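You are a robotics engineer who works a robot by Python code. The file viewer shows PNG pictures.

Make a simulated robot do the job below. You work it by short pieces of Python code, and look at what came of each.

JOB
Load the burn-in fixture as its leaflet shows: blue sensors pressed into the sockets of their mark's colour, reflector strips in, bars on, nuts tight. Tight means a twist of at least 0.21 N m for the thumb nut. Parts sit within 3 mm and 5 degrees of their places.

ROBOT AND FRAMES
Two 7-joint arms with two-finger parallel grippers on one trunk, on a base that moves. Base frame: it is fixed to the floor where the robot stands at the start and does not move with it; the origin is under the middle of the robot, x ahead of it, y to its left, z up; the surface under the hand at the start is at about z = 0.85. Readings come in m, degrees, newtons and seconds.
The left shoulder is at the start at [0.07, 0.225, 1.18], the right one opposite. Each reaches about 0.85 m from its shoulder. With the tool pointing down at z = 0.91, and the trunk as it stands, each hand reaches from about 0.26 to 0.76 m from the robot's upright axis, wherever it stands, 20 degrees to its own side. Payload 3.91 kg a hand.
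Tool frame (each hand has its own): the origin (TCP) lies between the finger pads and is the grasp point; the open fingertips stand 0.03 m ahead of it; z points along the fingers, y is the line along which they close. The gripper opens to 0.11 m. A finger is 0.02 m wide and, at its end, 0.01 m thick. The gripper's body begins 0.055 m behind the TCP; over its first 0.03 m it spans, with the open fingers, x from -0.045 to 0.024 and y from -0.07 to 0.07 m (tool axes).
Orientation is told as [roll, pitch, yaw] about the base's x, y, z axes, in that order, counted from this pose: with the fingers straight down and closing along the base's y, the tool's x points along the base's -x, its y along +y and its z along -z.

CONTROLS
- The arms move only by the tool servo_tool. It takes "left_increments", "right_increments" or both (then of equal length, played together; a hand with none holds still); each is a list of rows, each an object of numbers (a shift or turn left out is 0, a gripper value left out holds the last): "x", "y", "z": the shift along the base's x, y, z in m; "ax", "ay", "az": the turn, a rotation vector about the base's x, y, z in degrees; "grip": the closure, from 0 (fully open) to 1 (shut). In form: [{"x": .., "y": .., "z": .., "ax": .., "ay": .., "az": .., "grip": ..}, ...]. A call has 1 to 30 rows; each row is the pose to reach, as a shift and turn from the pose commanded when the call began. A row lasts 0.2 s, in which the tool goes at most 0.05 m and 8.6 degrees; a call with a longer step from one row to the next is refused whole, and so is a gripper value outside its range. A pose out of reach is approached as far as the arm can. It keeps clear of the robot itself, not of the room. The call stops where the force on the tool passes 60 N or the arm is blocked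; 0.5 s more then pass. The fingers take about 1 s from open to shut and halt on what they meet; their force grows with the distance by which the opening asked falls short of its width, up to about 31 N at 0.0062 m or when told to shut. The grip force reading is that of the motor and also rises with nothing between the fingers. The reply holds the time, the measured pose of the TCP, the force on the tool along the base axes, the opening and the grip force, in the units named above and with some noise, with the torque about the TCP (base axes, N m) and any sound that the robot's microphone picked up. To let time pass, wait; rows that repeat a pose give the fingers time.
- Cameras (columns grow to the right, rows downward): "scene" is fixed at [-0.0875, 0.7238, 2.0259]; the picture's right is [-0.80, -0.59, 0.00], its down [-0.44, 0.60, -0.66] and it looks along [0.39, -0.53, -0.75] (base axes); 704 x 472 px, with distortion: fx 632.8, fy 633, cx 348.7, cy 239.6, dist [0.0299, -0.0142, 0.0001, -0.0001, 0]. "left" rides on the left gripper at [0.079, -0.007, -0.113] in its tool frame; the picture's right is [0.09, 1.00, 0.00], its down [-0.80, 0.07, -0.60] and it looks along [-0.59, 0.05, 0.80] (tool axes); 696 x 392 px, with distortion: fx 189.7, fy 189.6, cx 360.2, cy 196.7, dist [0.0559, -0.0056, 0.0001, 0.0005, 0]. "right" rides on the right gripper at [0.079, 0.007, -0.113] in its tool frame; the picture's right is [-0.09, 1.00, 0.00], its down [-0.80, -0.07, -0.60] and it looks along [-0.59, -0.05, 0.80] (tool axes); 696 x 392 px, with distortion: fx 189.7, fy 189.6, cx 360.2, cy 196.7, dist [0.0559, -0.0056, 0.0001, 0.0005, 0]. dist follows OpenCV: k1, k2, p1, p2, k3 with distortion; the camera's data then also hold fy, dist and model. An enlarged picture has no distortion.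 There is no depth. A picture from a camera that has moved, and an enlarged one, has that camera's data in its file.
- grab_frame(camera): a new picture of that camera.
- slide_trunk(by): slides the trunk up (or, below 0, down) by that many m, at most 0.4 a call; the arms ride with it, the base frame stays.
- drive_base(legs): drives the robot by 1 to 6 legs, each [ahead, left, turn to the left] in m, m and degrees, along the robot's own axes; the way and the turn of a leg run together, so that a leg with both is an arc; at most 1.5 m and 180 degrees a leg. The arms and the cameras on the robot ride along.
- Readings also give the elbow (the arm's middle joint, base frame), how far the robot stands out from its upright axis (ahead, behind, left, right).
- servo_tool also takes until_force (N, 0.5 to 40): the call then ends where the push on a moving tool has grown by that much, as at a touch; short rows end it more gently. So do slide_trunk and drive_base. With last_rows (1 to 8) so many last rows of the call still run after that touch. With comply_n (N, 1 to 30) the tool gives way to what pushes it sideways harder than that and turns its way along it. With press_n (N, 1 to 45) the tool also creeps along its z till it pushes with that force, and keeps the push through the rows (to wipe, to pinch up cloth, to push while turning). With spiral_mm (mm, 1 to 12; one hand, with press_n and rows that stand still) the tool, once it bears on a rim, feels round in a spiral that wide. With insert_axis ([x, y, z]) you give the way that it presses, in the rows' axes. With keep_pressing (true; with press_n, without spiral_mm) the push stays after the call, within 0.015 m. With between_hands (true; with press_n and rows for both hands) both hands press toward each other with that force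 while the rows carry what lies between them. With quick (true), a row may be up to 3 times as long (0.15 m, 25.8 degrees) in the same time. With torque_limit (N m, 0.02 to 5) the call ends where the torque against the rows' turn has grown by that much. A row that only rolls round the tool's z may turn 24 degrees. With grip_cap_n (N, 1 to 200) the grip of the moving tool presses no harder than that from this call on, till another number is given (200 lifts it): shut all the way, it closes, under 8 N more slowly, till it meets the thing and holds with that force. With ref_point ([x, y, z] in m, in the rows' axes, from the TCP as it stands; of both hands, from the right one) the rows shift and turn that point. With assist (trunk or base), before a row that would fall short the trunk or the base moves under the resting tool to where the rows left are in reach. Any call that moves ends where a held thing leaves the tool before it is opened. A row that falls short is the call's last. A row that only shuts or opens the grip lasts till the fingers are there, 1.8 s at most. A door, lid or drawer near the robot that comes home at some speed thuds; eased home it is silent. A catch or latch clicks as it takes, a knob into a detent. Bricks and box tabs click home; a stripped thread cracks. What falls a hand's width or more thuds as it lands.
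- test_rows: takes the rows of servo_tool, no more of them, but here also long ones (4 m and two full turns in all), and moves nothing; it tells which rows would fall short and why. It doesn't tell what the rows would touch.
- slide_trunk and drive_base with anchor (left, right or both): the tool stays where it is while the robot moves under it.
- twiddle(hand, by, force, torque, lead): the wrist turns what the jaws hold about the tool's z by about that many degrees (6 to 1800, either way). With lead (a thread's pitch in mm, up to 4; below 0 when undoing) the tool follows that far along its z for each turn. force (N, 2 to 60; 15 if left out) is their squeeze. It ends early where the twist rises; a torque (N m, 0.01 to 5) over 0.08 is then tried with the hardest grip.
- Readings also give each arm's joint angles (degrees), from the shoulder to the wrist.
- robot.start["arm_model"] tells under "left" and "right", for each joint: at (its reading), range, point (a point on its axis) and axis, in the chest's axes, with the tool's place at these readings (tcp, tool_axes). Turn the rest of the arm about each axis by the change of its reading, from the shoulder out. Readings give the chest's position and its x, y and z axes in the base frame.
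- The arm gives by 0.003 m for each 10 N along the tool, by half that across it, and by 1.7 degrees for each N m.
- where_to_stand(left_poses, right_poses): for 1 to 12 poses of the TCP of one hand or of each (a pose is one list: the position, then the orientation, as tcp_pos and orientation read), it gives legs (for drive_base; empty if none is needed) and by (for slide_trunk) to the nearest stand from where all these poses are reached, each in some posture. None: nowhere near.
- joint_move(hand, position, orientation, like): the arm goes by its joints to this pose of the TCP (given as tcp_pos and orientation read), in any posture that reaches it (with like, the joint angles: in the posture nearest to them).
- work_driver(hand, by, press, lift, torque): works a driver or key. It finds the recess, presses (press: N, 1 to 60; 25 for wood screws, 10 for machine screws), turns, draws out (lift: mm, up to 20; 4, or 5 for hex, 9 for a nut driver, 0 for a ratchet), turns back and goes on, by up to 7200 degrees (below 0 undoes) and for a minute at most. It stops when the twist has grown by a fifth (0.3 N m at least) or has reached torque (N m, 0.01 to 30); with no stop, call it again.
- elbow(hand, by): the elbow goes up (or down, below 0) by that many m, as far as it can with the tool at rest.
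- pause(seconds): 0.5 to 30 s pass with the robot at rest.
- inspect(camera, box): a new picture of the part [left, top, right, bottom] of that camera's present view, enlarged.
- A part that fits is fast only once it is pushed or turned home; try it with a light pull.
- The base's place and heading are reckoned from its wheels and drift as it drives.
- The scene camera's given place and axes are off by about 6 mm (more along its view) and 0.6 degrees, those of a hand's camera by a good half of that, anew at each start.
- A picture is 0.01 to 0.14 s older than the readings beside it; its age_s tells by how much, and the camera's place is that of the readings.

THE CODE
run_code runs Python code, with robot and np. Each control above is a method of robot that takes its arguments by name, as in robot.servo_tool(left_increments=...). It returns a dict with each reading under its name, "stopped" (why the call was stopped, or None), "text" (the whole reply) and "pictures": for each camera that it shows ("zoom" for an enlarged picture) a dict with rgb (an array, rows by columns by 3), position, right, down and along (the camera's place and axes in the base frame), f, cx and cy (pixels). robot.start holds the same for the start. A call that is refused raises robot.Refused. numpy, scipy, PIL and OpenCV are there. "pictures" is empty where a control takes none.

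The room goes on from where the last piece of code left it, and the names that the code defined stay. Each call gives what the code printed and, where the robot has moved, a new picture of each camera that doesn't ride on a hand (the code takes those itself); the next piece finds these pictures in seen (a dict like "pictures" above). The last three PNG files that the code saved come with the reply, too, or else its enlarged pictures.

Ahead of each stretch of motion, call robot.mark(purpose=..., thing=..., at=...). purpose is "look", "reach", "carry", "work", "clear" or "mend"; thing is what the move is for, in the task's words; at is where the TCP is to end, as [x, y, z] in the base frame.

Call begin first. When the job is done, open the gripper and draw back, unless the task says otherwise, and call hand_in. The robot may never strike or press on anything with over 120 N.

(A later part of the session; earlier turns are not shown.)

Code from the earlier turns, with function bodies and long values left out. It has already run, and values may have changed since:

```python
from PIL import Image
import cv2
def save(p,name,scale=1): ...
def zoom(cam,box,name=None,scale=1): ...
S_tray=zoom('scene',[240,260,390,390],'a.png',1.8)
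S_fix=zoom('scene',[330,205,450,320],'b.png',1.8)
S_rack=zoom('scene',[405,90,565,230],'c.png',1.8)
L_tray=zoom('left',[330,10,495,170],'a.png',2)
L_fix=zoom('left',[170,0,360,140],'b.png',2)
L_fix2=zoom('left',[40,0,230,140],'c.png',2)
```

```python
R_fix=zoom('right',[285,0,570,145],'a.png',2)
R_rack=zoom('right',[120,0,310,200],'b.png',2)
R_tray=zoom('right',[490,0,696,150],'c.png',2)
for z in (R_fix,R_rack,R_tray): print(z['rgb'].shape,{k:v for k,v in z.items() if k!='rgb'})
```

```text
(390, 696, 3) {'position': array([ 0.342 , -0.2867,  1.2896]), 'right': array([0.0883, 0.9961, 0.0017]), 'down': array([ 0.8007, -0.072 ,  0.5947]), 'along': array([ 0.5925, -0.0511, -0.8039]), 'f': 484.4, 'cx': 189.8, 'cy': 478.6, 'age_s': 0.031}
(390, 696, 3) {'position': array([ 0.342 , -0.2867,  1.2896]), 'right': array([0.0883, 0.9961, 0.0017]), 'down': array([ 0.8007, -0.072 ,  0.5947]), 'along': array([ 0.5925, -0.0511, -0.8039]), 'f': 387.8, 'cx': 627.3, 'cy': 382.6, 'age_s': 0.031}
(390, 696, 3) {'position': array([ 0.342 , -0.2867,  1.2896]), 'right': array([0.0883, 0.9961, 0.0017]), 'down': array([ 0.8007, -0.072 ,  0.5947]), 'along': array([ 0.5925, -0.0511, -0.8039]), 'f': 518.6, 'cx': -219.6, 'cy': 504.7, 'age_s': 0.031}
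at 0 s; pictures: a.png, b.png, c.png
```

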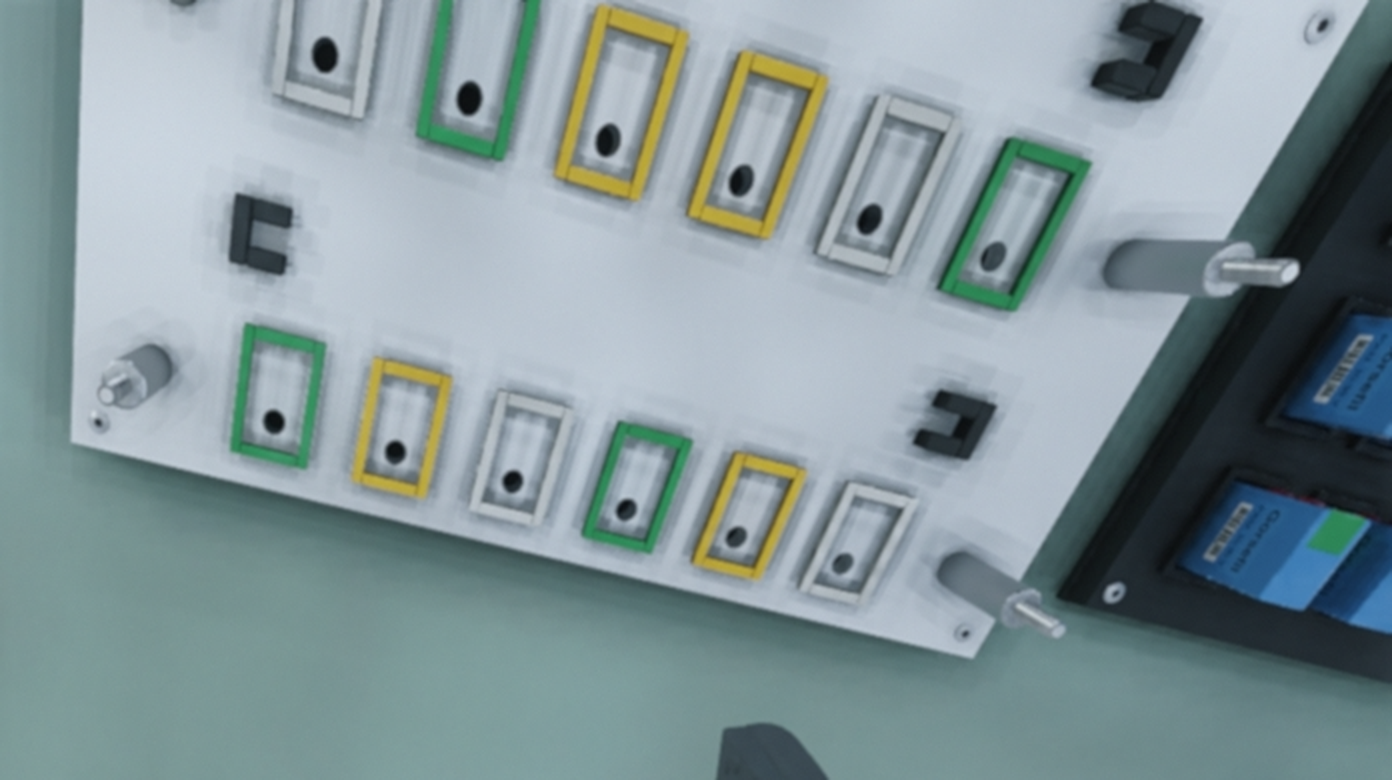

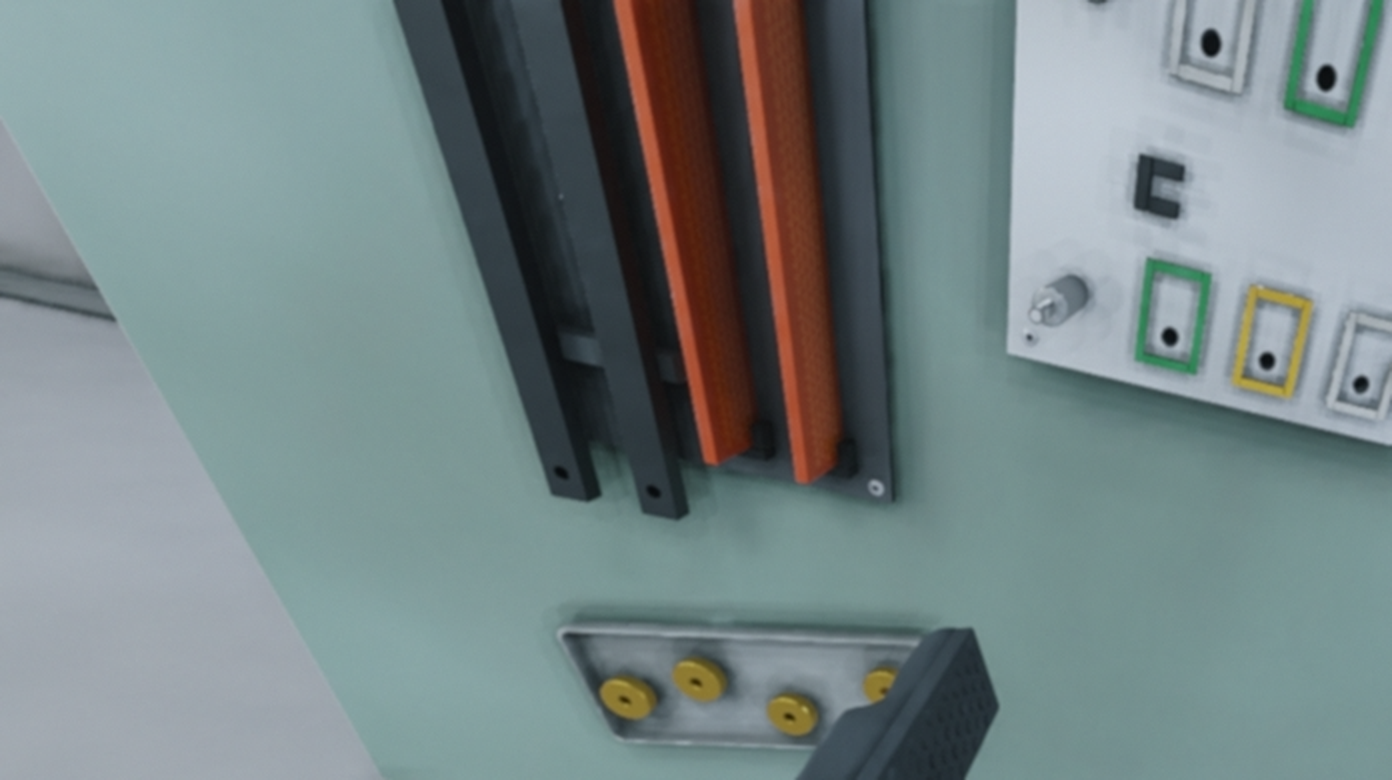

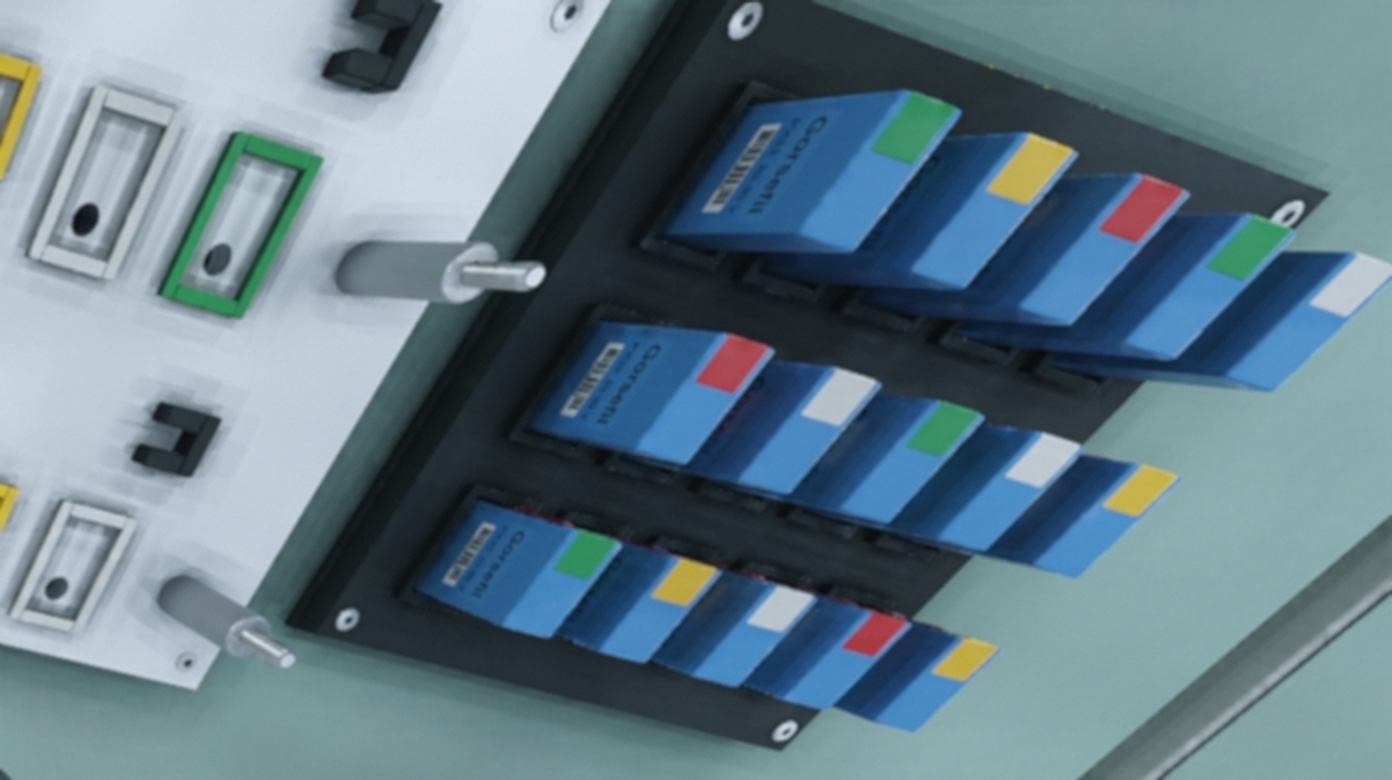

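```python
from scipy.optimize import least_squares
from scipy.spatial.transform import Rotation as Rot
np.set_printoptions(precision=4,suppress=True,linewidth=160)
OBS=[]  # (cam, pic, name, u, v, sigma)
def add(cam,pic,s,d,sig=0.7):
    for k,(u,v) in d.items(): OBS.append((cam,pic,k,(u+0.5)/s-0.5,(v+0.5)/s-0.5,sig))
add('left',L_fix,2,dict(B1=(813,597),B2=(684,545),B3=(547,488),B4=(403,429),B5=(249,367),B6=(88,299),F1=(871,278),F2=(722,206),F3=(564,131),F4=(395,49),sFL=(1137,100),sBL=(970,701),tFL=(977,324),tBL=(891,684),yFR=(1343,153),yBR=(1147,689)))
add('left',L_fix2,2,dict(B6=(764,285),B5=(927,351),B4=(1079,413),B3=(1224,473),sBR=(537,240),tBR=(309,167),rk=(409,440),n4=(38,711),n3=(158,701),n1=(493,766)))
add('left',L_tray,2,dict(yFR=(539,89),yFL=(1006,351),yBR=(368,557),yBL=(759,722)))
add('right',R_fix,2,dict(F6=(324,55),F5=(469,98),F4=(607,139),F3=(741,180),F2=(869,219),F1=(992,257),B6=(274,421),B5=(395,451),B4=(512,481),B3=(626,509),B2=(736,537),B1=(843,563),sFL=(1321,25),sBL=(963,633),sBR=(99,422),tFL=(1289,270),tBL=(1058,630),tBR=(106,395),yBR=(1114,593)))
add('right',R_rack,2,dict(rk=(876,487),n4=(625,699),n3=(696,682),n2=(789,716),h2=(561,472),h1=(653,491)))
add('right',R_tray,2,dict(yFR=(744,20),yBR=(347,619),yFL=(1289,214),yBL=(785,731)))
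add('scene',S_tray,1.8,dict(yBL=(217,373),yFL=(503,749),yFR=(1031,416),sFL=(1152,272),F1=(1163,53)))
add('scene',S_fix,1.8,dict(B1=(477,270),B2=(588,208),F1=(675,468),F2=(788,401),sBL=(294,331),sFL=(663,716),tBL=(383,193),tFL=(587,398)))
add('scene',S_rack,1.8,dict(n3=(411,167),n2=(307,193),h2=(652,257),h1=(584,292),rk=(440,441)))
CAL={c:np.zeros(6) for c in ('left','right','scene')}
def camRT(cam,pic,cal=None):
    cal=CAL[cam] if cal is None else cal
    R=np.array([pic['right'],pic['down'],pic['along']]).T
    U,_,Vt=np.linalg.svd(R); R=U@Vt
    return R@Rot.from_rotvec(cal[:3]).as_matrix(), np.array(pic['position'])+R@cal[3:]
def proj(cam,pic,P,cal=None):
    R,t=camRT(cam,pic,cal); q=(np.asarray(P)-t)@R
    x=q[...,0]/q[...,2]; y=q[...,1]/q[...,2]
    if 'dist' in pic:
        k1,k2,p1,p2,k3=pic['dist']; r2=x*x+y*y; g=1+k1*r2+k2*r2*r2+k3*r2**3
        x,y=x*g+2*p1*x*y+p2*(r2+2*x*x), y*g+p1*(r2+2*y*y)+2*p2*x*y
    return np.stack([pic['f']*x+pic['cx'],pic.get('fy',pic['f'])*y+pic['cy']],-1)
def ray(cam,pic,u,v,s=1):
    u=(u+0.5)/s-0.5; v=(v+0.5)/s-0.5
    R,t=camRT(cam,pic)
    if 'dist' in pic:
        K=np.array([[pic['f'],0,pic['cx']],[0,pic['fy'],pic['cy']],[0,0,1]])
        x,y=cv2.undistortPoints(np.array([[[u,v]]],float),K,np.array(pic['dist']))[0,0]
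    else: x,y=(u-pic['cx'])/pic['f'],(v-pic['cy'])/pic['f']
    d=R@np.array([x,y,1]); return t,d/np.linalg.norm(d)
def onz(cam,pic,u,v,z,s=1):
    t,d=ray(cam,pic,u,v,s); return t+d*(z-t[2])/d[2]
def tri(rays):
    A=np.zeros((3,3));b=np.zeros(3)
    for t,d in rays: M=np.eye(3)-np.outer(d,d);A+=M;b+=M@t
    return np.linalg.solve(A,b)
def BA(verbose=True):
    global PTS
    names=sorted({o[2] for o in OBS})
    names=[n for n in names if len({tuple(np.round(o[1]['position'],3)) for o in OBS if o[2]==n})>1]
    P0=np.array([tri([ray(o[0],o[1],o[3],o[4]) for o in OBS if o[2]==n]) for n in names])
    cams=['left','right','scene']; ob=[o for o in OBS if o[2] in names]
    sg=np.array([[np.radians(.25)]*3+[.002]*3]*2+[[np.radians(.45)]*3+[.004,.004,.007]])
    def f(x):
        c=x[:18].reshape(3,6);P=x[18:].reshape(-1,3)
        r=[(proj(o[0],o[1],P[names.index(o[2])],c[cams.index(o[0])])-o[3:5])/o[5] for o in ob]
        return np.concatenate([np.ravel(r),(c/sg).ravel()])
    s=least_squares(f,np.concatenate([np.ravel([CAL[c] for c in cams]),P0.ravel()]),x_scale=1e-3)
    for i,c in enumerate(cams): CAL[c]=s.x[i*6:i*6+6]
    PTS={n:s.x[18+3*i:21+3*i] for i,n in enumerate(names)}
    if verbose:
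        for c in cams: print(c,np.degrees(CAL[c][:3]),CAL[c][3:])
        for n in names: print(n,PTS[n], [np.round(np.linalg.norm(s.fun[2*i:2*i+2])*o[5],1) for i,o in enumerate(ob) if o[2]==n])
BA()
```

```text
left [ 0.2898 -0.0439  0.0132] [-0.0012  0.0001 -0.0037]
right [-0.3398 -0.1468 -0.1509] [ 0.0012 -0.0005  0.0036]
scene [-0.1508  0.1261  0.2257] [-0.0014  0.0002 -0.0027]
B1 [ 0.4655 -0.1115  0.8818] [np.float64(0.1), np.float64(0.1), np.float64(0.1)]
B2 [ 0.4518 -0.1552  0.8814] [np.float64(0.2), np.float64(0.0), np.float64(0.2)]
B3 [ 0.4378 -0.199   0.8815] [np.float64(0.1), np.float64(0.1), np.float64(0.1)]
B4 [ 0.4238 -0.243   0.8813] [np.float64(0.3), np.float64(0.4), np.float64(0.1)]
B5 [ 0.41   -0.2866  0.8816] [np.float64(0.4), np.float64(0.2), np.float64(0.3)]
B6 [ 0.3959 -0.3303  0.8818] [np.float64(0.4), np.float64(0.4), np.float64(0.1)]
F1 [ 0.3685 -0.0808  0.8815] [np.float64(0.3), np.float64(0.3), np.float64(0.1), np.float64(0.2)]
F2 [ 0.3544 -0.1245  0.8816] [np.float64(0.3), np.float64(0.2), np.float64(0.2)]
F3 [ 0.3407 -0.1681  0.8819] [np.float64(0.2), np.float64(0.2)]
F4 [ 0.3265 -0.2121  0.8815] [np.float64(0.2), np.float64(0.3)]
h1 [ 0.4436 -0.6099  0.878 ] [np.float64(0.2), np.float64(0.2)]
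h2 [ 0.4305 -0.6524  0.877 ] [np.float64(0.4), np.float64(0.5)]
n2 [ 0.5927 -0.6124  0.8645] [np.float64(0.3), np.float64(0.2)]
n3 [ 0.5624 -0.659   0.8647] [np.float64(0.1), np.float64(0.1), np.float64(0.1)]
n4 [ 0.5711 -0.7116  0.8641] [np.float64(0.1), np.float64(0.1)]
rk [ 0.4577 -0.5063  0.8535] [np.float64(0.3), np.float64(0.5), np.float64(0.8)]
sBL [ 0.4984 -0.056   0.8812] [np.float64(0.2), np.float64(0.2), np.float64(0.1)]
sBR [ 0.3904 -0.3944  0.8828] [np.float64(0.1), np.float64(0.1)]
sFL [0.3188 0.0014 0.8823] [np.float64(0.2), np.float64(0.1), np.float64(0.3), np.float64(0.4)]
tBL [ 0.4716 -0.0662  0.9555] [np.float64(0.3), np.float64(0.4), np.float64(0.5)]
tBR [ 0.375  -0.3708  0.9559] [np.float64(0.4), np.float64(0.5)]
tFL [ 0.3745 -0.035   0.9556] [np.float64(0.7), np.float64(0.5), np.float64(0.6)]
yBL [0.5557 0.211  0.8664] [np.float64(0.3), np.float64(0.0), np.float64(0.2)]
yBR [0.4921 0.0111 0.8667] [np.float64(0.2), np.float64(0.2), np.float64(0.2), np.float64(0.0)]
yFL [0.3875 0.2645 0.8672] [np.float64(0.4), np.float64(0.2), np.float64(0.1)]
yFR [0.3243 0.0643 0.8672] [np.float64(0.3), np.float64(0.4), np.float64(0.1), np.float64(0.5)]
at 0 s; pictures: none, as the robot has not moved
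```

```python
def fitframe():
    global TH,U,V,O
    ns=[n for n in PTS if n[0] in 'BF' and n[1:].isdigit()]
    def f(x):
        th,ox,oy,p,d=x; u=np.array([np.cos(th),np.sin(th)]);v=np.array([-u[1],u[0]])
        return np.ravel([np.array([ox,oy])+u*(d/2 if n[0]=='B' else -d/2)+v*p*(3.5-int(n[1]))-PTS[n][:2] for n in ns])
    s=least_squares(f,[-.3,.38,-.2,.046,.1]); print(np.degrees(s.x[0]),s.x[1:],np.abs(s.fun).max())
    TH=s.x[0]; U=np.array([np.cos(TH),np.sin(TH),0]); V=np.array([-U[1],U[0],0]); O=np.array([s.x[1],s.x[2],0])
fitframe()
def toF(P): P=np.asarray(P)-O; return np.stack([P@U,P@V,P[...,2]],-1)
def fromF(u,v,z): return O+u*U+v*V+np.array([0,0,z])
for n in PTS: print(n,toF(PTS[n]))
# sensor marks
marksL={'f5':(592,194),'f4':(696,250),'f3':(791,304),'f2':(885,353),'f1':(971,401),'m5':(518,368),'m4':(615,417),'m3':(707,463),'m2':(795,505),'m1':(877,545),'b5':(457,519),'b4':(548,559),'b3':(634,597),'b2':(717,633),'b1':(795,666)}
marksS={'b1':(332,335),'b2':(436,276),'b3':(537,219),'b4':(637,162),'b5':(735,106),'m1':(424,453),'m2':(528,391),'m3':(633,330),'m4':(733,271),'m5':(832,213),'f1':(521,575),'f2':(628,510),'f3':(731,446),'f4':(833,385),'f5':(934,324)}
for k in marksL:
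    P=tri([ray('left',L_tray,*marksL[k],2),ray('scene',S_tray,*marksS[k],1.8)]); print(k,P,toF(P))
def ortho(cam,pic,u0,u1,v0,v1,z,res=0.0002,grid=0.01):
    us=np.arange(u1,u0,-res); vs=np.arange(v1,v0,-res)
    P=O+us[:,None,None]*U+vs[None,:,None]*V+np.array([0,0,z])
    m=proj(cam,pic,P).astype(np.float32)
    im=cv2.remap(np.asarray(pic['rgb']).astype(np.uint8),m[...,0],m[...,1],cv2.INTER_CUBIC)
    if grid:
        for g in np.arange(np.ceil(u0/grid),u1/grid):
            y=int(round((u1-g*grid)/res)); cv2.line(im,(0,y),(12,y),(255,0,255),1); cv2.putText(im,'%d'%round(g*grid*1000),(14,y+4),0,.35,(255,0,255),1)
            for h in np.arange(np.ceil(v0/grid),v1/grid):
                x=int(round((v1-h*grid)/res)); cv2.circle(im,(x,y),1,(255,0,255),-1)
        for h in np.arange(np.ceil(v0/grid),v1/grid):
            x=int(round((v1-h*grid)/res)); cv2.line(im,(x,0),(x,12),(255,0,255),1); cv2.putText(im,'%d'%round(h*grid*1000),(x-10,24),0,.35,(255,0,255),1)
    return im
Image.fromarray(ortho('left',L_fix,-0.12,0.08,-0.02,0.19,0.8865)).save('a.png')
Image.fromarray(ortho('left',L_tray,-0.13,0.08,0.22,0.46,0.922)).save('b.png')
```

```text
-17.62689522560346 [ 0.3822 -0.2055  0.0459  0.1019] 0.00018878481576090067
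B1 [0.0509 0.1149 0.8818]
B2 [0.0511 0.069  0.8814]
B3 [0.051  0.023  0.8815]
B4 [ 0.051  -0.0231  0.8813]
B5 [ 0.051  -0.0689  0.8816]
B6 [ 0.0509 -0.1148  0.8818]
F1 [-0.0508  0.1147  0.8815]
F2 [-0.051   0.0688  0.8816]
F3 [-0.0509  0.0231  0.8819]
F4 [-0.0511 -0.0231  0.8815]
h1 [ 0.1809 -0.3668  0.878 ]
h2 [ 0.1814 -0.4113  0.877 ]
n2 [ 0.3238 -0.324   0.8645]
n3 [ 0.309  -0.3776  0.8647]
n4 [ 0.3333 -0.4251  0.8641]
rk [ 0.163  -0.2637  0.8535]
sBL [0.0654 0.1777 0.8812]
sBR [ 0.065  -0.1776  0.8828]
sFL [-0.1231  0.178   0.8823]
tBL [0.043  0.1599 0.9555]
tBR [ 0.0431 -0.1597  0.9559]
tFL [-0.059   0.1602  0.9556]
yBL [0.0392 0.4495 0.8664]
yBR [0.0391 0.2397 0.8667]
yFL [-0.1373  0.4496  0.8672]
yFR [-0.137   0.2397  0.8672]
f5 [0.3528 0.0819 0.9165] [-0.1151  0.2651  0.9165]
f4 [0.365  0.1202 0.9164] [-0.115   0.3053  0.9164]
f3 [0.3776 0.1576 0.9157] [-0.1143  0.3447  0.9157]
f2 [0.3892 0.1958 0.9161] [-0.1149  0.3846  0.9161]
f1 [0.4016 0.2335 0.9153] [-0.1144  0.4243  0.9153]
m5 [0.4059 0.0647 0.9156] [-0.0592  0.2647  0.9156]
m4 [0.4185 0.1029 0.9155] [-0.0589  0.3049  0.9155]
m3 [0.4307 0.1409 0.9158] [-0.0587  0.3449  0.9158]
m2 [0.4429 0.1794 0.9158] [-0.0587  0.3852  0.9158]
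m1 [0.4549 0.217  0.9155] [-0.0587  0.4247  0.9155]
b5 [0.4599 0.0476 0.9151] [-0.0026  0.2648  0.9151]
b4 [0.472  0.0859 0.9151] [-0.0027  0.305   0.9151]
b3 [0.4843 0.124  0.9149] [-0.0025  0.345   0.9149]
b2 [0.496  0.162  0.9158] [-0.0029  0.3847  0.9158]
b1 [0.5079 0.1997 0.9154] [-0.0029  0.4243  0.9154]
at 0 s; pictures: a.png, b.png
```

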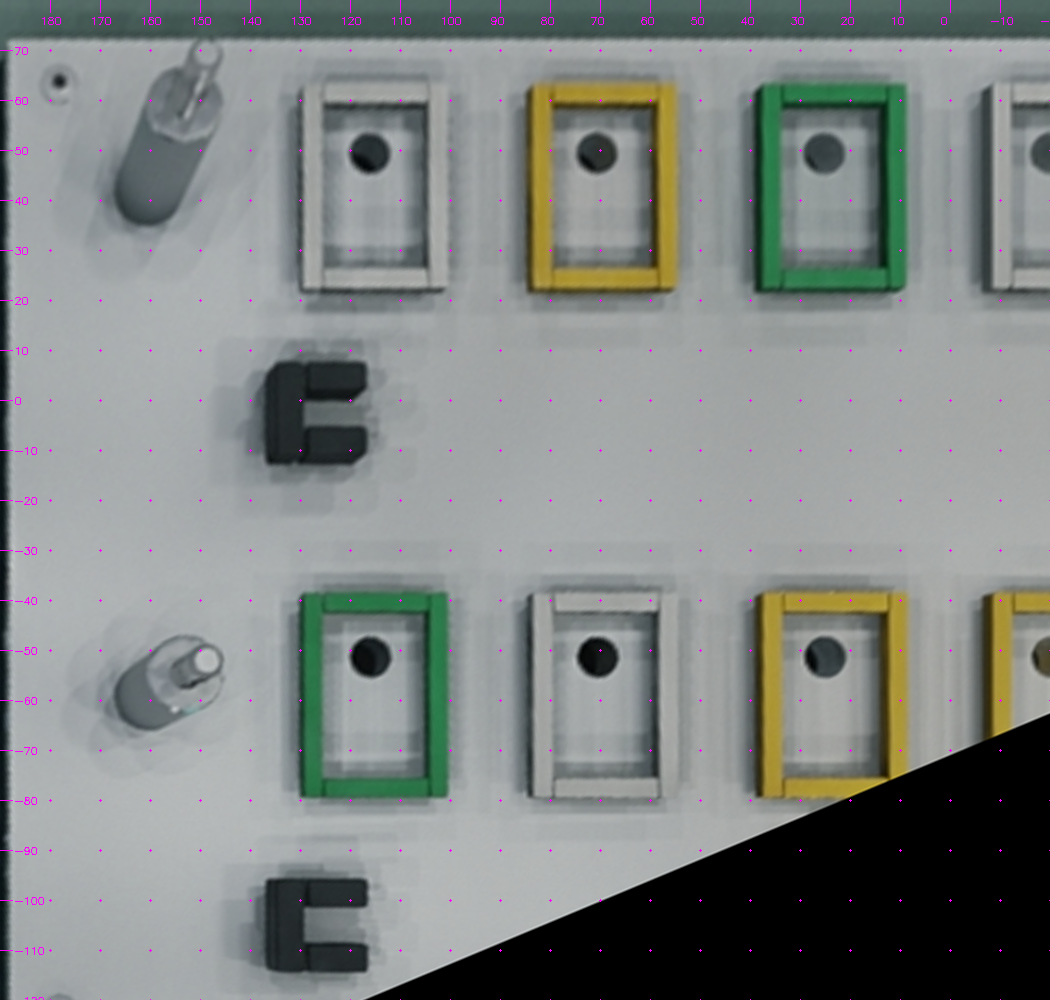

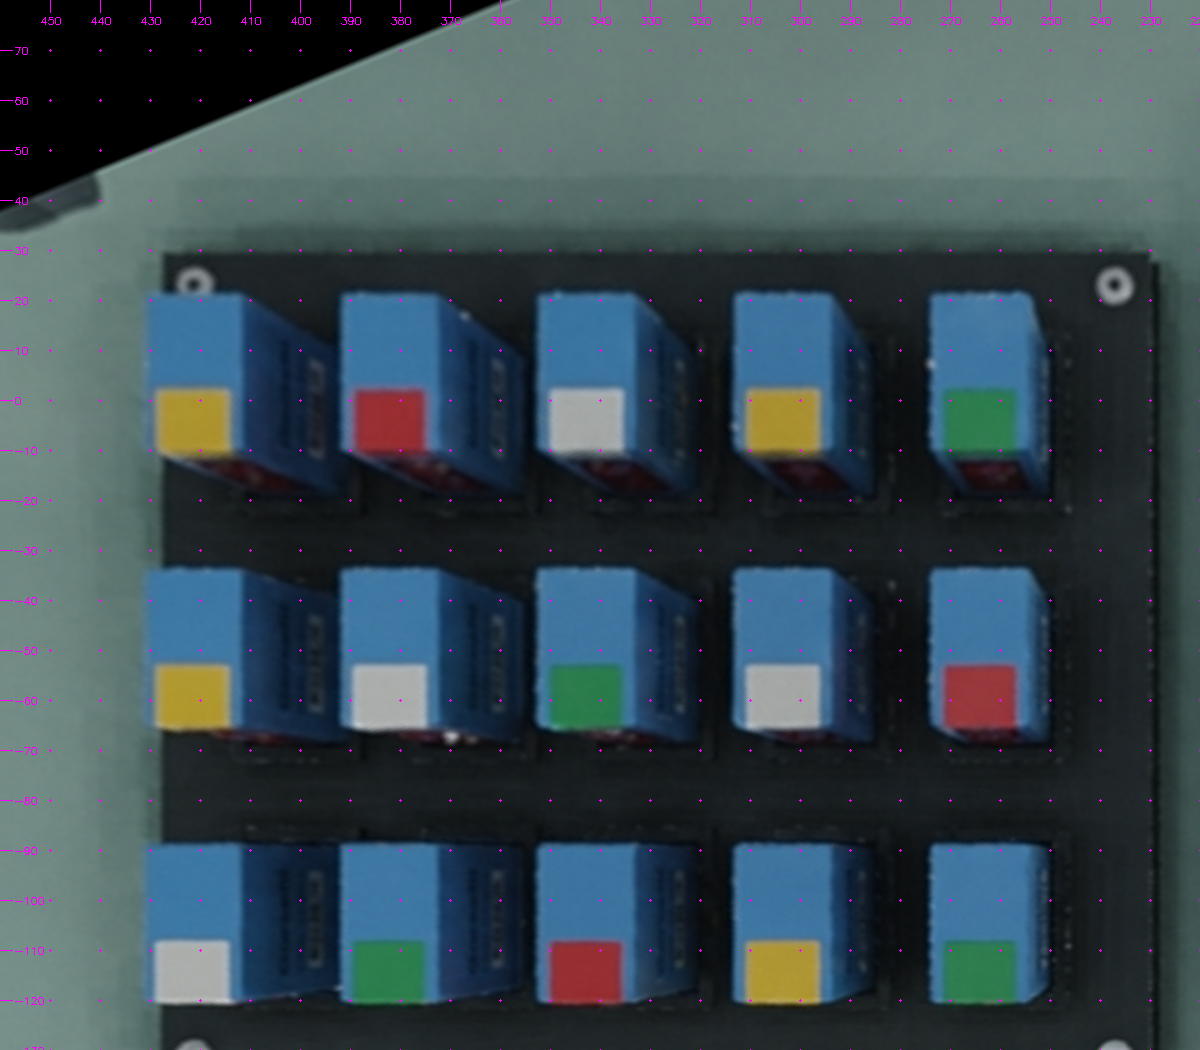

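```python
AM=robot.start['arm_model']
ST=dict(robot.start)
def Rori(o): # orientation -> tool axes (columns)
    return Rot.from_euler('xyz',o,degrees=True).as_matrix()@np.diag([-1,1,-1.])
def oriR(R): return Rot.from_matrix(R@np.diag([-1,1,-1.])).as_euler('xyz',degrees=True)
def FK(h,q,chest=None,allp=False):
    m=AM[h]; R=np.eye(3); t=np.zeros(3); pts=[]
    for a,p,d in zip(m['axis'],m['point'],np.radians(np.array(q)-m['at'])):
        a=np.array(a)/np.linalg.norm(a); p=np.array(p); pts.append(R@p+t)
        Ri=Rot.from_rotvec(a*d).as_matrix(); t=t+R@(p-Ri@p); R=R@Ri
    cp=np.array(ST['chest position']) if chest is None else chest; CA=np.array(ST['chest axes']).T
    P=cp+CA@(R@m['tcp']+t); RR=CA@R@np.array(m['tool_axes']).T
    if allp: return P,RR,[cp+CA@p for p in pts]
    return P,RR
def IK(h,P,o,q0,chest=None,w=0.002):
    lo,hi=np.array(AM[h]['range']).T; Rt=Rori(o)
    def f(q):
        p,R=FK(h,q,chest); x=(q-(lo+hi)/2)/((hi-lo)/2)
        return np.concatenate([(p-P)*10,Rot.from_matrix(R@Rt.T).as_rotvec()*3,w*x**3*10])
    s=least_squares(f,np.clip(q0,lo+.1,hi-.1),bounds=(lo,hi),x_scale=30)
    return s.x,np.linalg.norm(s.fun[:6]),np.min(np.minimum(s.x-lo,hi-s.x))
YAW=np.degrees(TH)
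print(FK('left',ST['left_joint angles']))
rng=np.random.default_rng(0)
for dz in (0,0.12,0.24):
  ch=np.array(ST['chest position'])+[0,0,dz]
  print('dz',dz)
  for nm,P in (('tray',fromF(-.049,.345,.93)),('B6',fromF(.043,-.115,.945)),('F6',fromF(-.059,-.115,.945))):
    sols=[]
    for i in range(10):
        lo,hi=np.array(AM['left']['range']).T
        q,e,mg=IK('left',P,[0,0,YAW],rng.uniform(lo,hi),ch)
        if e<0.01 and not any(np.abs(q-s).max()<15 for s in sols): sols.append(q); print(nm,np.round(q),round(mg),FK('left',q,ch,True)[2][3])
P=fromF(-.049,.305,.97)-ST['left_tcp_pos']
print(robot.test_rows(left_increments=[dict(x=P[0],y=P[1],z=P[2],az=YAW)])['text'])
```

```text
(array([0.4381, 0.0398, 1.2016]), array([[-1.    , -0.001 ,  0.0034],
       [-0.001 ,  1.    ,  0.0001],
       [-0.0034,  0.0001, -1.    ]]))
dz 0
tray [ 117.   34. -120.  111.  -68.   16.  147.] 16 [0.3052 0.376  1.2879]
tray [-61. 147.  58. 112. -67.  16. 148.] 0 [0.3039 0.3732 1.2943]
dz 0.12
tray [  94.   34. -115.  103.  -67.   -2.  140.] 17 [0.3291 0.3763 1.3068]
dz 0.24
tray [  68.   32. -102.   86.  -65.  -17.  125.] 19 [0.3134 0.3661 1.3136]
tray [  1.   1. -19.  92.  25. -94. -24.] 21 [0.0957 0.2237 1.1187]
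left hand would fall short: row 1 (row 1: joint 3, 7 at its end (1 is at the shoulder); short by 0.162 m and 12.0 degrees; another posture of the arm reaches the last pose; with assist the robot looks for a place from which the rows are in reach)
at 0 s; pictures: scene
```

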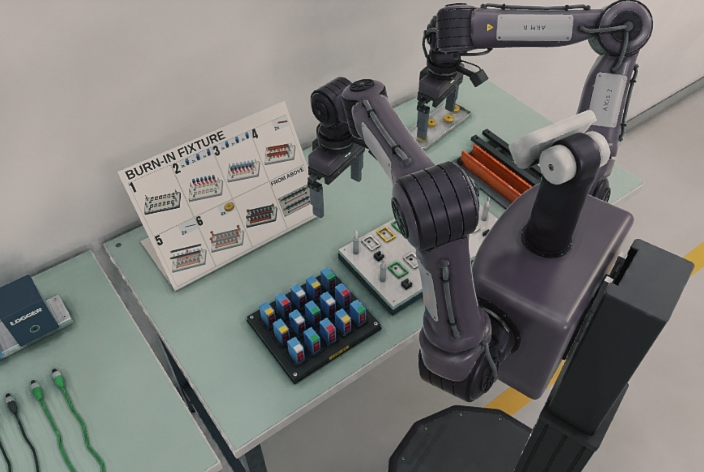

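```python
def rv(a,d):
    K=np.array([[0,-a[2],a[1]],[a[2],0,-a[0]],[-a[1],a[0],0]]); return np.eye(3)+np.sin(d)*K+(1-np.cos(d))*K@K
AMn={h:dict(ax=[np.array(a)/np.linalg.norm(a) for a in AM[h]['axis']],pt=np.array(AM[h]['point']),at=np.radians(AM[h]['at']),tcp=np.array(AM[h]['tcp']),R=np.array(AM[h]['tool_axes']).T,lo=np.radians(np.array(AM[h]['range'])[:,0]),hi=np.radians(np.array(AM[h]['range'])[:,1])) for h in AM}
def fkj(h,q):
    m=AMn[h];R=np.eye(3);t=np.zeros(3);ps=[];as_=[]
    for a,p,d in zip(m['ax'],m['pt'],q-m['at']):
        ps.append(R@p+t);as_.append(R@a);Ri=rv(a,d);t=t+R@(p-Ri@p);R=R@Ri
    P=R@m['tcp']+t; ps=np.array(ps);as_=np.array(as_)
    return P,R@m['R'],np.vstack([np.cross(as_,P-ps).T,as_.T]),ps
def ikc(h,P,Rt,q,it=60):
    m=AMn[h];q=np.radians(q).copy();mid=(m['lo']+m['hi'])/2;half=(m['hi']-m['lo'])/2
    for i in range(it):
        p,R,J,ps=fkj(h,q); E=Rt@R.T
        e=np.concatenate([P-p,Rot.from_matrix(E).as_rotvec()])
        Ji=J.T@np.linalg.inv(J@J.T+1e-4*np.eye(6))
        g=-(np.exp(-(m['hi']-q)/.2)-np.exp(-(q-m['lo'])/.2))*.15*(i<it-8)
        dq=Ji@e+(np.eye(7)-Ji@J)@g; dq*=min(1,.3/np.abs(dq).max()); q=np.clip(q+dq,m['lo'],m['hi'])
    err=np.linalg.norm(e[:3])+.1*np.linalg.norm(e[3:])
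    return np.degrees(q),err,np.degrees(np.minimum(q-m['lo'],m['hi']-q).min()),ps
def evalstand(h,st,poses,q0,show=False):
    u,v,hd,cz=st; Rh=rv([0,0,1],np.radians(hd)); w=99;q=np.array(q0,float)
    for nm,pu,pv,pz,yw in poses:
        P=Rh.T@np.array([pu-u,pv-v,pz-cz]); q1,e,mg,ps=ikc(h,P,Rh.T@Rori([0,0,yw]),q,40)
        if e>.002: mg=-e*1000
        else: q=q1
        if show: print(nm,np.round(q1),round(mg),'elbow',ps[3],'P',P)
        w=min(w,mg)
    return w
posL=[('b1',.007,.425,.925,180),('f1',-.105,.425,.925,180),('f5',-.105,.265,.99,180),('F1',-.059,.115,.94,180),('B6',.043,-.115,.94,180),('B6u',.043,-.115,1.01,180),('F6',-.059,-.115,.94,180),('F6u',-.059,-.115,1.01,180)]
print(toF(np.array([0,0,0.])))
res=[]
for u in (-.43,-.38,-.33):
  for v in (.08,0,-.08):
    for hd in (17.6,0,-15):
      for cz in (1.18,1.28):
        res.append((round(evalstand('left',(u,v,hd,cz),posL,[117,34,-120,111,-68,16,-33])),u,v,hd,cz))
for r in sorted(res)[::-1][:25]: print(r)
# table edge
for px in ((710,850),(1267,487)): print(toF(onz('scene',S_tray,*px,0.85,1.8)))
print(robot.where_to_stand(left_poses=[list(fromF(p[1],p[2],p[3]))+[0,0,YAW+180] for p in posL])['text'])
```

```text
[-0.4265  0.0801  0.    ]
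(7, -0.43, 0, 0, 1.28)
(6, -0.33, -0.08, 17.6, 1.28)
(3, -0.38, -0.08, 17.6, 1.28)
(3, -0.43, -0.08, -15, 1.28)
(2, -0.38, -0.08, 17.6, 1.18)
(0, -0.38, 0, 0, 1.28)
(0, -0.38, -0.08, 0, 1.28)
(0, -0.43, 0, -15, 1.28)
(-6, -0.43, -0.08, 0, 1.28)
(-12, -0.43, 0.08, -15, 1.28)
(-14, -0.38, -0.08, -15, 1.28)
(-20, -0.43, -0.08, 17.6, 1.18)
(-25, -0.33, -0.08, 0, 1.28)
(-33, -0.43, -0.08, 17.6, 1.28)
(-35, -0.33, -0.08, 17.6, 1.18)
(-46, -0.43, 0, -15, 1.18)
(-50, -0.38, 0.08, 0, 1.18)
(-53, -0.43, 0, 0, 1.18)
(-54, -0.38, 0, 0, 1.18)
(-62, -0.38, 0.08, 0, 1.28)
(-63, -0.33, 0, 17.6, 1.18)
(-64, -0.43, -0.08, -15, 1.18)
(-67, -0.33, 0, 0, 1.28)
(-69, -0.33, -0.08, 0, 1.18)
(-72, -0.33, -0.08, -15, 1.28)
[-0.1965  0.4124  0.85  ]
[-0.1969  0.1863  0.85  ]
legs: [[0.0, -0.075, 0.0], [0.0, 0.0, -15.0]]
by: 0.0
at 0 s; pictures: scene
```

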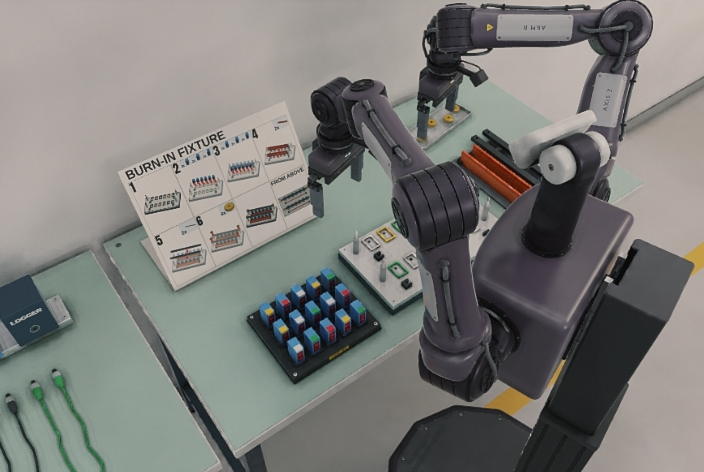

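```python
for st in ((-.43,0,0,1.28),(-.43,-.03,0,1.36),(-.40,-.03,0,1.42)):
    print(st); evalstand('left',st,posL,[117,34,-120,111,-68,16,-33],True)
posL0=[p[:4]+(0,) for p in posL]
for st in ((-.43,-.03,0,1.42),):
    print(st); evalstand('left',st,posL0,[1,1,-19,92,25,-94,-24],True)
res=[]
for u in (-.46,-.42,-.38,-.34):
  for v in (.0,-.05,-.1):
    for hd in (10,0,-10):
      for cz in (1.28,1.35,1.42):
        res.append((round(evalstand('left',(u,v,hd,cz),posL,[100,34,-115,100,-68,0,-33])),u,v,hd,cz))
for r in sorted(res)[::-1][:25]: print(r)
```

```text
(-0.43, 0, 0, 1.28)
b1 [ 101.   71. -122.   94.  -69.    2.  -67.] 15 elbow [0.182  0.5037 0.0126] P [ 0.437  0.425 -0.355]
f1 [  92.   93. -111.  115.  -73.   -8.  -68.] 11 elbow [ 0.0717  0.527  -0.0071] P [ 0.325  0.425 -0.355]
f5 [ 114.   70. -123.  134.  -77.   -1.  -28.] 7 elbow [0.1796 0.5022 0.0393] P [ 0.325  0.265 -0.29 ]
F1 [ 104.   31. -122.  119.  -63.   -1.   -6.] 21 elbow [0.3272 0.3655 0.055 ] P [ 0.371  0.115 -0.34 ]
B6 [  96.  -16. -118.   62.  -66.   19.   -9.] 7 elbow [0.3496 0.1282 0.024 ] P [ 0.473 -0.115 -0.34 ]
B6u [ 108.  -15. -118.   68.  -65.   29.   -5.] 8 elbow [0.34   0.1327 0.0821] P [ 0.473 -0.115 -0.27 ]
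F6 [ 100.  -12. -115.   87.  -63.   12.    9.] 11 elbow [0.3528 0.1462 0.0444] P [ 0.371 -0.115 -0.34 ]
F6u [ 113.  -11. -113.   92.  -62.   22.   14.] 12 elbow [0.3374 0.152  0.1069] P [ 0.371 -0.115 -0.27 ]
(-0.43, -0.03, 0, 1.36)
b1 [  86.   67. -119.   83.  -58.    2.  -73.] 26 elbow [ 0.1978  0.4962 -0.0189] P [ 0.437  0.455 -0.435]
f1 [  78.   87. -112.  104.  -57.   -8.  -76.] 27 elbow [ 0.0963  0.5253 -0.0142] P [ 0.325  0.455 -0.435]
f5 [  88.   75. -111.  126.  -71.  -14.  -41.] 13 elbow [ 0.163   0.5109 -0.0114] P [ 0.325  0.295 -0.37 ]
F1 [  86.   37. -117.  111.  -63.  -13.  -19.] 21 elbow [ 0.3141  0.3946 -0.0277] P [ 0.371  0.145 -0.42 ]
B6 [  83.  -11. -115.   58.  -66.    6.  -18.] 12 elbow [ 0.354   0.1508 -0.044 ] P [ 0.473 -0.085 -0.42 ]
B6u [  95.  -10. -117.   68.  -66.   15.  -10.] 13 elbow [0.3586 0.1585 0.0199] P [ 0.473 -0.085 -0.35 ]
F6 [  86.   -7. -117.   83.  -64.   -1.    1.] 16 elbow [ 0.3605  0.1707 -0.0282] P [ 0.371 -0.085 -0.42 ]
F6u [  99.   -7. -115.   92.  -63.    8.    8.] 16 elbow [0.36   0.174  0.0381] P [ 0.371 -0.085 -0.35 ]
(-0.4, -0.03, 0, 1.42)
b1 [  75.   67. -117.   81.  -49.    0.  -74.] 30 elbow [ 0.1949  0.4949 -0.0428] P [ 0.407  0.455 -0.495]
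f1 [  65.   85. -112.  100.  -44.  -10.  -78.] 35 elbow [ 0.1059  0.5233 -0.0268] P [ 0.295  0.455 -0.495]
f5 [  70.   75. -106.  123.  -62.  -23.  -47.] 21 elbow [ 0.1536  0.5116 -0.0383] P [ 0.295  0.295 -0.43 ]
F1 [  70.   39. -111.  107.  -62.  -24.  -25.] 22 elbow [ 0.2939  0.4008 -0.0906] P [ 0.341  0.145 -0.48 ]
B6 [  71.  -10. -109.   55.  -67.   -7.  -24.] 13 elbow [ 0.3402  0.1563 -0.1025] P [ 0.443 -0.085 -0.48 ]
B6u [  84.   -8. -113.   68.  -67.    3.  -12.] 15 elbow [ 0.3586  0.1655 -0.0358] P [ 0.443 -0.085 -0.41 ]
F6 [  73.   -7. -115.   79.  -65.  -12.   -3.] 16 elbow [ 0.3474  0.173  -0.0925] P [ 0.341 -0.085 -0.48 ]
F6u [  87.   -7. -115.   90.  -65.   -3.    7.] 16 elbow [ 0.3612  0.1732 -0.025 ] P [ 0.341 -0.085 -0.41 ]
(-0.43, -0.03, 0, 1.42)
b1 [ 10.   6.  28.  80.  18. -91. -47.] 24 elbow [ 0.1345  0.2648 -0.2903] P [ 0.437  0.455 -0.495]
f1 [ -6.  -3.  37.  99.  19. -93. -56.] 20 elbow [ 0.0538  0.2225 -0.3003] P [ 0.325  0.455 -0.495]
f5 [ -21.    4.    4.  121.   28. -102.  -30.] 13 elbow [-0.0225  0.2506 -0.2862] P [ 0.325  0.295 -0.43 ]
F1 [-10.   7. -23. 106.  29. -95.  -5.] 20 elbow [ 0.0349  0.2534 -0.2978] P [ 0.371  0.145 -0.48 ]
B6 [ 21. -17. -36.  61.  15. -88.  24.] 6 elbow [ 0.185   0.1261 -0.2574] P [ 0.473 -0.085 -0.48 ]
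B6u [ 23. -16. -38.  72.  16. -99.  25.] 7 elbow [ 0.1913  0.1335 -0.2571] P [ 0.473 -0.085 -0.41 ]
F6 [  8.  -8. -49.  82.  17. -93.  32.] 15 elbow [ 0.1208  0.171  -0.2904] P [ 0.371 -0.085 -0.48 ]
F6u [  11.   -7.  -51.   92.   18. -105.   33.] 10 elbow [ 0.1362  0.1761 -0.288 ] P [ 0.371 -0.085 -0.41 ]
(20, -0.46, -0.1, -10, 1.42)
(19, -0.38, -0.1, 0, 1.42)
(19, -0.42, -0.05, -10, 1.42)
(19, -0.42, -0.1, 0, 1.42)
(19, -0.42, -0.1, -10, 1.42)
(19, -0.46, -0.05, -10, 1.42)
(18, -0.38, -0.1, -10, 1.42)
(18, -0.42, 0.0, -10, 1.42)
(18, -0.46, -0.1, 0, 1.42)
(17, -0.34, -0.1, 10, 1.42)
(17, -0.34, -0.1, 0, 1.42)
(17, -0.38, -0.05, 0, 1.42)
(16, -0.46, 0.0, -10, 1.42)
(15, -0.38, -0.1, 10, 1.42)
(15, -0.42, -0.05, 0, 1.42)
(15, -0.42, -0.1, -10, 1.35)
(15, -0.46, -0.1, -10, 1.35)
(14, -0.34, -0.05, 0, 1.42)
(14, -0.34, -0.1, -10, 1.42)
(14, -0.38, -0.05, -10, 1.42)
(13, -0.38, -0.1, 0, 1.35)
(12, -0.38, 0.0, -10, 1.42)
(12, -0.38, -0.1, 10, 1.35)
(12, -0.42, -0.1, 10, 1.35)
(12, -0.46, -0.05, 0, 1.35)
at 0 s; pictures: none, as the robot has not moved
```

```python
qR=[80,34,115,100,-68,0,0]
def bestfam(h,P,Rt,n=25):
    sols=[]
    for i in range(n):
        q,e,mg,ps=ikc(h,P,Rt,np.degrees(rng.uniform(AMn[h]['lo'],AMn[h]['hi'])),80)
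        if e<.002 and not any(np.abs(q-s).max()<20 for s in sols): sols.append(q); print(np.round(q),round(mg),ps[3])
for yw in (0,90,-90,180):
    print(yw); bestfam('right',np.array([.42,-.26,-.49]),Rori([0,0,yw]),12)
print('nut');bestfam('right',np.array([.63,-.3,-.35]),Rori([0,0,0]),12)
```

```text
0
[ -2.   3.  -5.  95.  46. -94. -40.] 21 [ 0.0785 -0.2376 -0.2994]
[ 47.  51. -75.  90. -69. -25. 121.] 15 [ 0.2196 -0.445  -0.133 ]
[ -1.  -3.  17.  95. -46. -94.  28.] 20 [ 0.0809 -0.2122 -0.2994]
90
[  68.   51. -104.   92.  -59.  -15.   39.] 25 [ 0.2543 -0.4437 -0.0807]
[ 52.  52. -82.  91. -67. -22.  33.] 17 [ 0.2283 -0.4465 -0.1195]
[ -2.  -3.  16.  95. -40. -94. -66.] 20 [ 0.0768 -0.2131 -0.2996]
-90
[ -3.   3.  -4.  95.  39. -94.  54.] 21 [ 0.0741 -0.2357 -0.2996]
[  76.   49. -115.   93.  -54.  -11. -137.] 30 [ 0.269  -0.4374 -0.0593]
[ -1.  -3.  17.  95. -45. -94. 118.] 20 [ 0.0806 -0.2123 -0.2994]
180
[ -4.   2.  -1.  97.  29. -93. 153.] 19 [ 0.0678 -0.2323 -0.2998]
[ -1.   3.  -6.  94.  51. -94. 135.] 21 [ 0.083  -0.2394 -0.2991]
[   0.   -4.   19.   93.  -54.  -94. -145.] 19 [ 0.0882 -0.2111 -0.2989]
[  72.   50. -110.   93.  -57.  -13.  -49.] 27 [ 0.2622 -0.4407 -0.0691]
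[ 49.  51. -78.  90. -69. -24. -58.] 15 [ 0.2227 -0.4457 -0.128 ]
nut
[ 63.  -3.  14.  26.  84. -76. -88.] 0 [ 0.3431 -0.2141 -0.1161]
[  41.    5.   11.   59.  -17. -102.    6.] 13 [ 0.2789 -0.2518 -0.21  ]
at 0 s; pictures: none, as the robot has not moved
```

```python
posS=[('s1',.03,-.29,.91,180),('s1u',.03,-.29,1.01,180),('b2',.02,-.411,.9,180),('sBu',-.003,0,1.02,90),('sB',.043,0,.93,90),('sF',-.105,0,.93,90),('sFu',-.105,0,1.02,90)]
posN=[('n4',.333,-.425,.885,180),('n4u',.333,-.425,.95,180),('n1',.31,-.26,.885,180),('BR',.043,-.16,.97,135),('FR',-.059,-.16,.99,135),('BL',.043,.16,.97,135),('FL',-.059,.16,.99,135)]
q0=[72,50,-110,93,-57,-13,-49]
for st in ((-.39,-.05,0,1.41),(-.39,-.08,0,1.41)):
    print(st); evalstand('right',st,posS,q0,True)
res=[]
for u in (-.34,-.3,-.26):
  for v in (.05,-.03,-.11):
    for hd in (20,10,0,-10):
      for cz in (1.2,1.28,1.36):
        res.append((round(evalstand('right',(u,v,hd,cz),posN,q0)),u,v,hd,cz))
for r in sorted(res)[::-1][:15]: print(r)
evalstand('right',sorted(res)[-1][1:],posN,q0,True)
```

```text
(-0.39, -0.05, 0, 1.41)
s1 [  70.   47. -110.   91.  -56.  -14.  -47.] 28 elbow [ 0.2715 -0.4285 -0.0787] P [ 0.42 -0.24 -0.5 ]
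s1u [  88.   52. -114.  105.  -65.   -8.  -38.] 19 elbow [ 0.2655 -0.4482 -0.0152] P [ 0.42 -0.24 -0.4 ]
b2 [  71.   60. -113.   87.  -50.   -8.  -63.] 34 elbow [ 0.2222 -0.4731 -0.0612] P [ 0.41  -0.361 -0.51 ]
sBu [  88.    2. -112.   90.  -67.   -2.   89.] 17 elbow [ 0.3663 -0.2129 -0.0153] P [ 0.387  0.05  -0.39 ]
sB [  76.   -3. -116.   68.  -62.   -3.   73.] 20 elbow [ 0.3541 -0.1881 -0.0785] P [ 0.433  0.05  -0.48 ]
sF [  73.   -1. -117.   94.  -64.  -19.   95.] 20 elbow [ 0.3505 -0.2022 -0.0951] P [ 0.285  0.05  -0.48 ]
sFu [  92.   -2. -117.  108.  -64.   -6.  108.] 20 elbow [ 0.3654 -0.1929  0.0016] P [ 0.285  0.05  -0.39 ]
(-0.39, -0.08, 0, 1.41)
s1 [  71.   42. -110.   91.  -57.  -15.  -43.] 27 elbow [ 0.2852 -0.4119 -0.0829] P [ 0.42 -0.21 -0.5 ]
s1u [  88.   47. -115.  105.  -65.   -8.  -33.] 19 elbow [ 0.2843 -0.4301 -0.0138] P [ 0.42 -0.21 -0.4 ]
b2 [  71.   57. -114.   89.  -50.  -10.  -59.] 33 elbow [ 0.2342 -0.4646 -0.0635] P [ 0.41  -0.331 -0.51 ]
sBu [  87.   -4. -112.   85.  -68.   -0.   89.] 16 elbow [ 0.3637 -0.1843 -0.0191] P [ 0.387  0.08  -0.39 ]
sB [  74.   -9. -115.   61.  -63.   -3.   73.] 14 elbow [ 0.3471 -0.1596 -0.0854] P [ 0.433  0.08  -0.48 ]
sF [  71.   -6. -115.   89.  -66.  -18.   95.] 17 elbow [ 0.345  -0.1763 -0.1017] P [ 0.285  0.08  -0.48 ]
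sFu [  91.   -7. -115.  102.  -65.   -4.  108.] 16 elbow [ 0.3615 -0.1671 -0.0043] P [ 0.285  0.08  -0.39 ]
(4, -0.34, -0.11, 20, 1.36)
(2, -0.3, -0.11, 20, 1.36)
(0, -0.3, -0.03, 10, 1.36)
(0, -0.34, -0.03, 20, 1.36)
(-11, -0.26, -0.11, 20, 1.36)
(-26, -0.26, 0.05, 0, 1.36)
(-30, -0.34, -0.11, 20, 1.28)
(-31, -0.3, -0.03, 0, 1.28)
(-33, -0.26, -0.03, 10, 1.36)
(-35, -0.34, -0.03, 10, 1.28)
(-40, -0.3, -0.03, 20, 1.36)
(-41, -0.3, 0.05, 10, 1.36)
(-49, -0.26, -0.03, 0, 1.36)
(-49, -0.34, -0.11, 10, 1.2)
(-54, -0.3, -0.11, 10, 1.2)
n4 [  72.   41. -117.   30.  -56.   25.  -70.] 28 elbow [ 0.2889 -0.4086 -0.0804] P [ 0.5247 -0.5262 -0.475 ]
n4u [  83.   50. -117.   44.  -63.   19.  -70.] 21 elbow [ 0.2702 -0.4418 -0.0337] P [ 0.5247 -0.5262 -0.41  ]
n1 [  75.   36. -112.   50.  -59.   10.  -52.] 25 elbow [ 0.3097 -0.3856 -0.0692] P [ 0.5595 -0.3633 -0.475 ]
BR [  87.   48. -114.  121.  -68.  -15.   45.] 16 elbow [ 0.2786 -0.4356 -0.0186] P [ 0.3428 -0.178  -0.39  ]
FR [  93.   40. -123.  138.  -67.  -20.   68.] 6 elbow [ 0.3087 -0.4014  0.0038] P [ 0.247  -0.1431 -0.37  ]
BL [  87.  -16. -115.   60.  -67.   10.   54.] 7 elbow [ 0.3493 -0.1242 -0.0199] P [ 0.4522  0.1227 -0.39  ]
FL [  91.  -19. -112.   76.  -68.    6.   71.] 4 elbow [ 0.3446 -0.1101 -0.0034] P [ 0.3564  0.1576 -0.37  ]
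at 0 s; pictures: none, as the robot has not moved
```

```python
z=zoom('scene',[295,140,375,225])
im=cv2.resize(np.asarray(z['rgb']).astype(np.uint8),None,fx=2,fy=2,interpolation=cv2.INTER_CUBIC)
im=np.clip((im/255.)**0.6*255,0,255).astype(np.uint8)
Image.fromarray(im).save('a.png')
T=np.array(ST['left_tcp_pos']);RR=Rori(ST['left_orientation'])
for sgn in (1,-1):
  for zz in (0.03,0.01,-0.01,-0.03):
    pts=proj('scene',z,[T+RR@np.array([x,sgn*y,zz]) for x,y in ((-.01,.055),(.01,.055),(.01,.065),(-.01,.065))])*2+.5
    cv2.polylines(im,[pts.round().astype(np.int32)],True,(255,0,0),1)
Image.fromarray(im).save('b.png')
zoom('left',[220,140,320,230],'c.png',1.5)
```

```text
at 0 s; pictures: a.png, b.png, c.png
```

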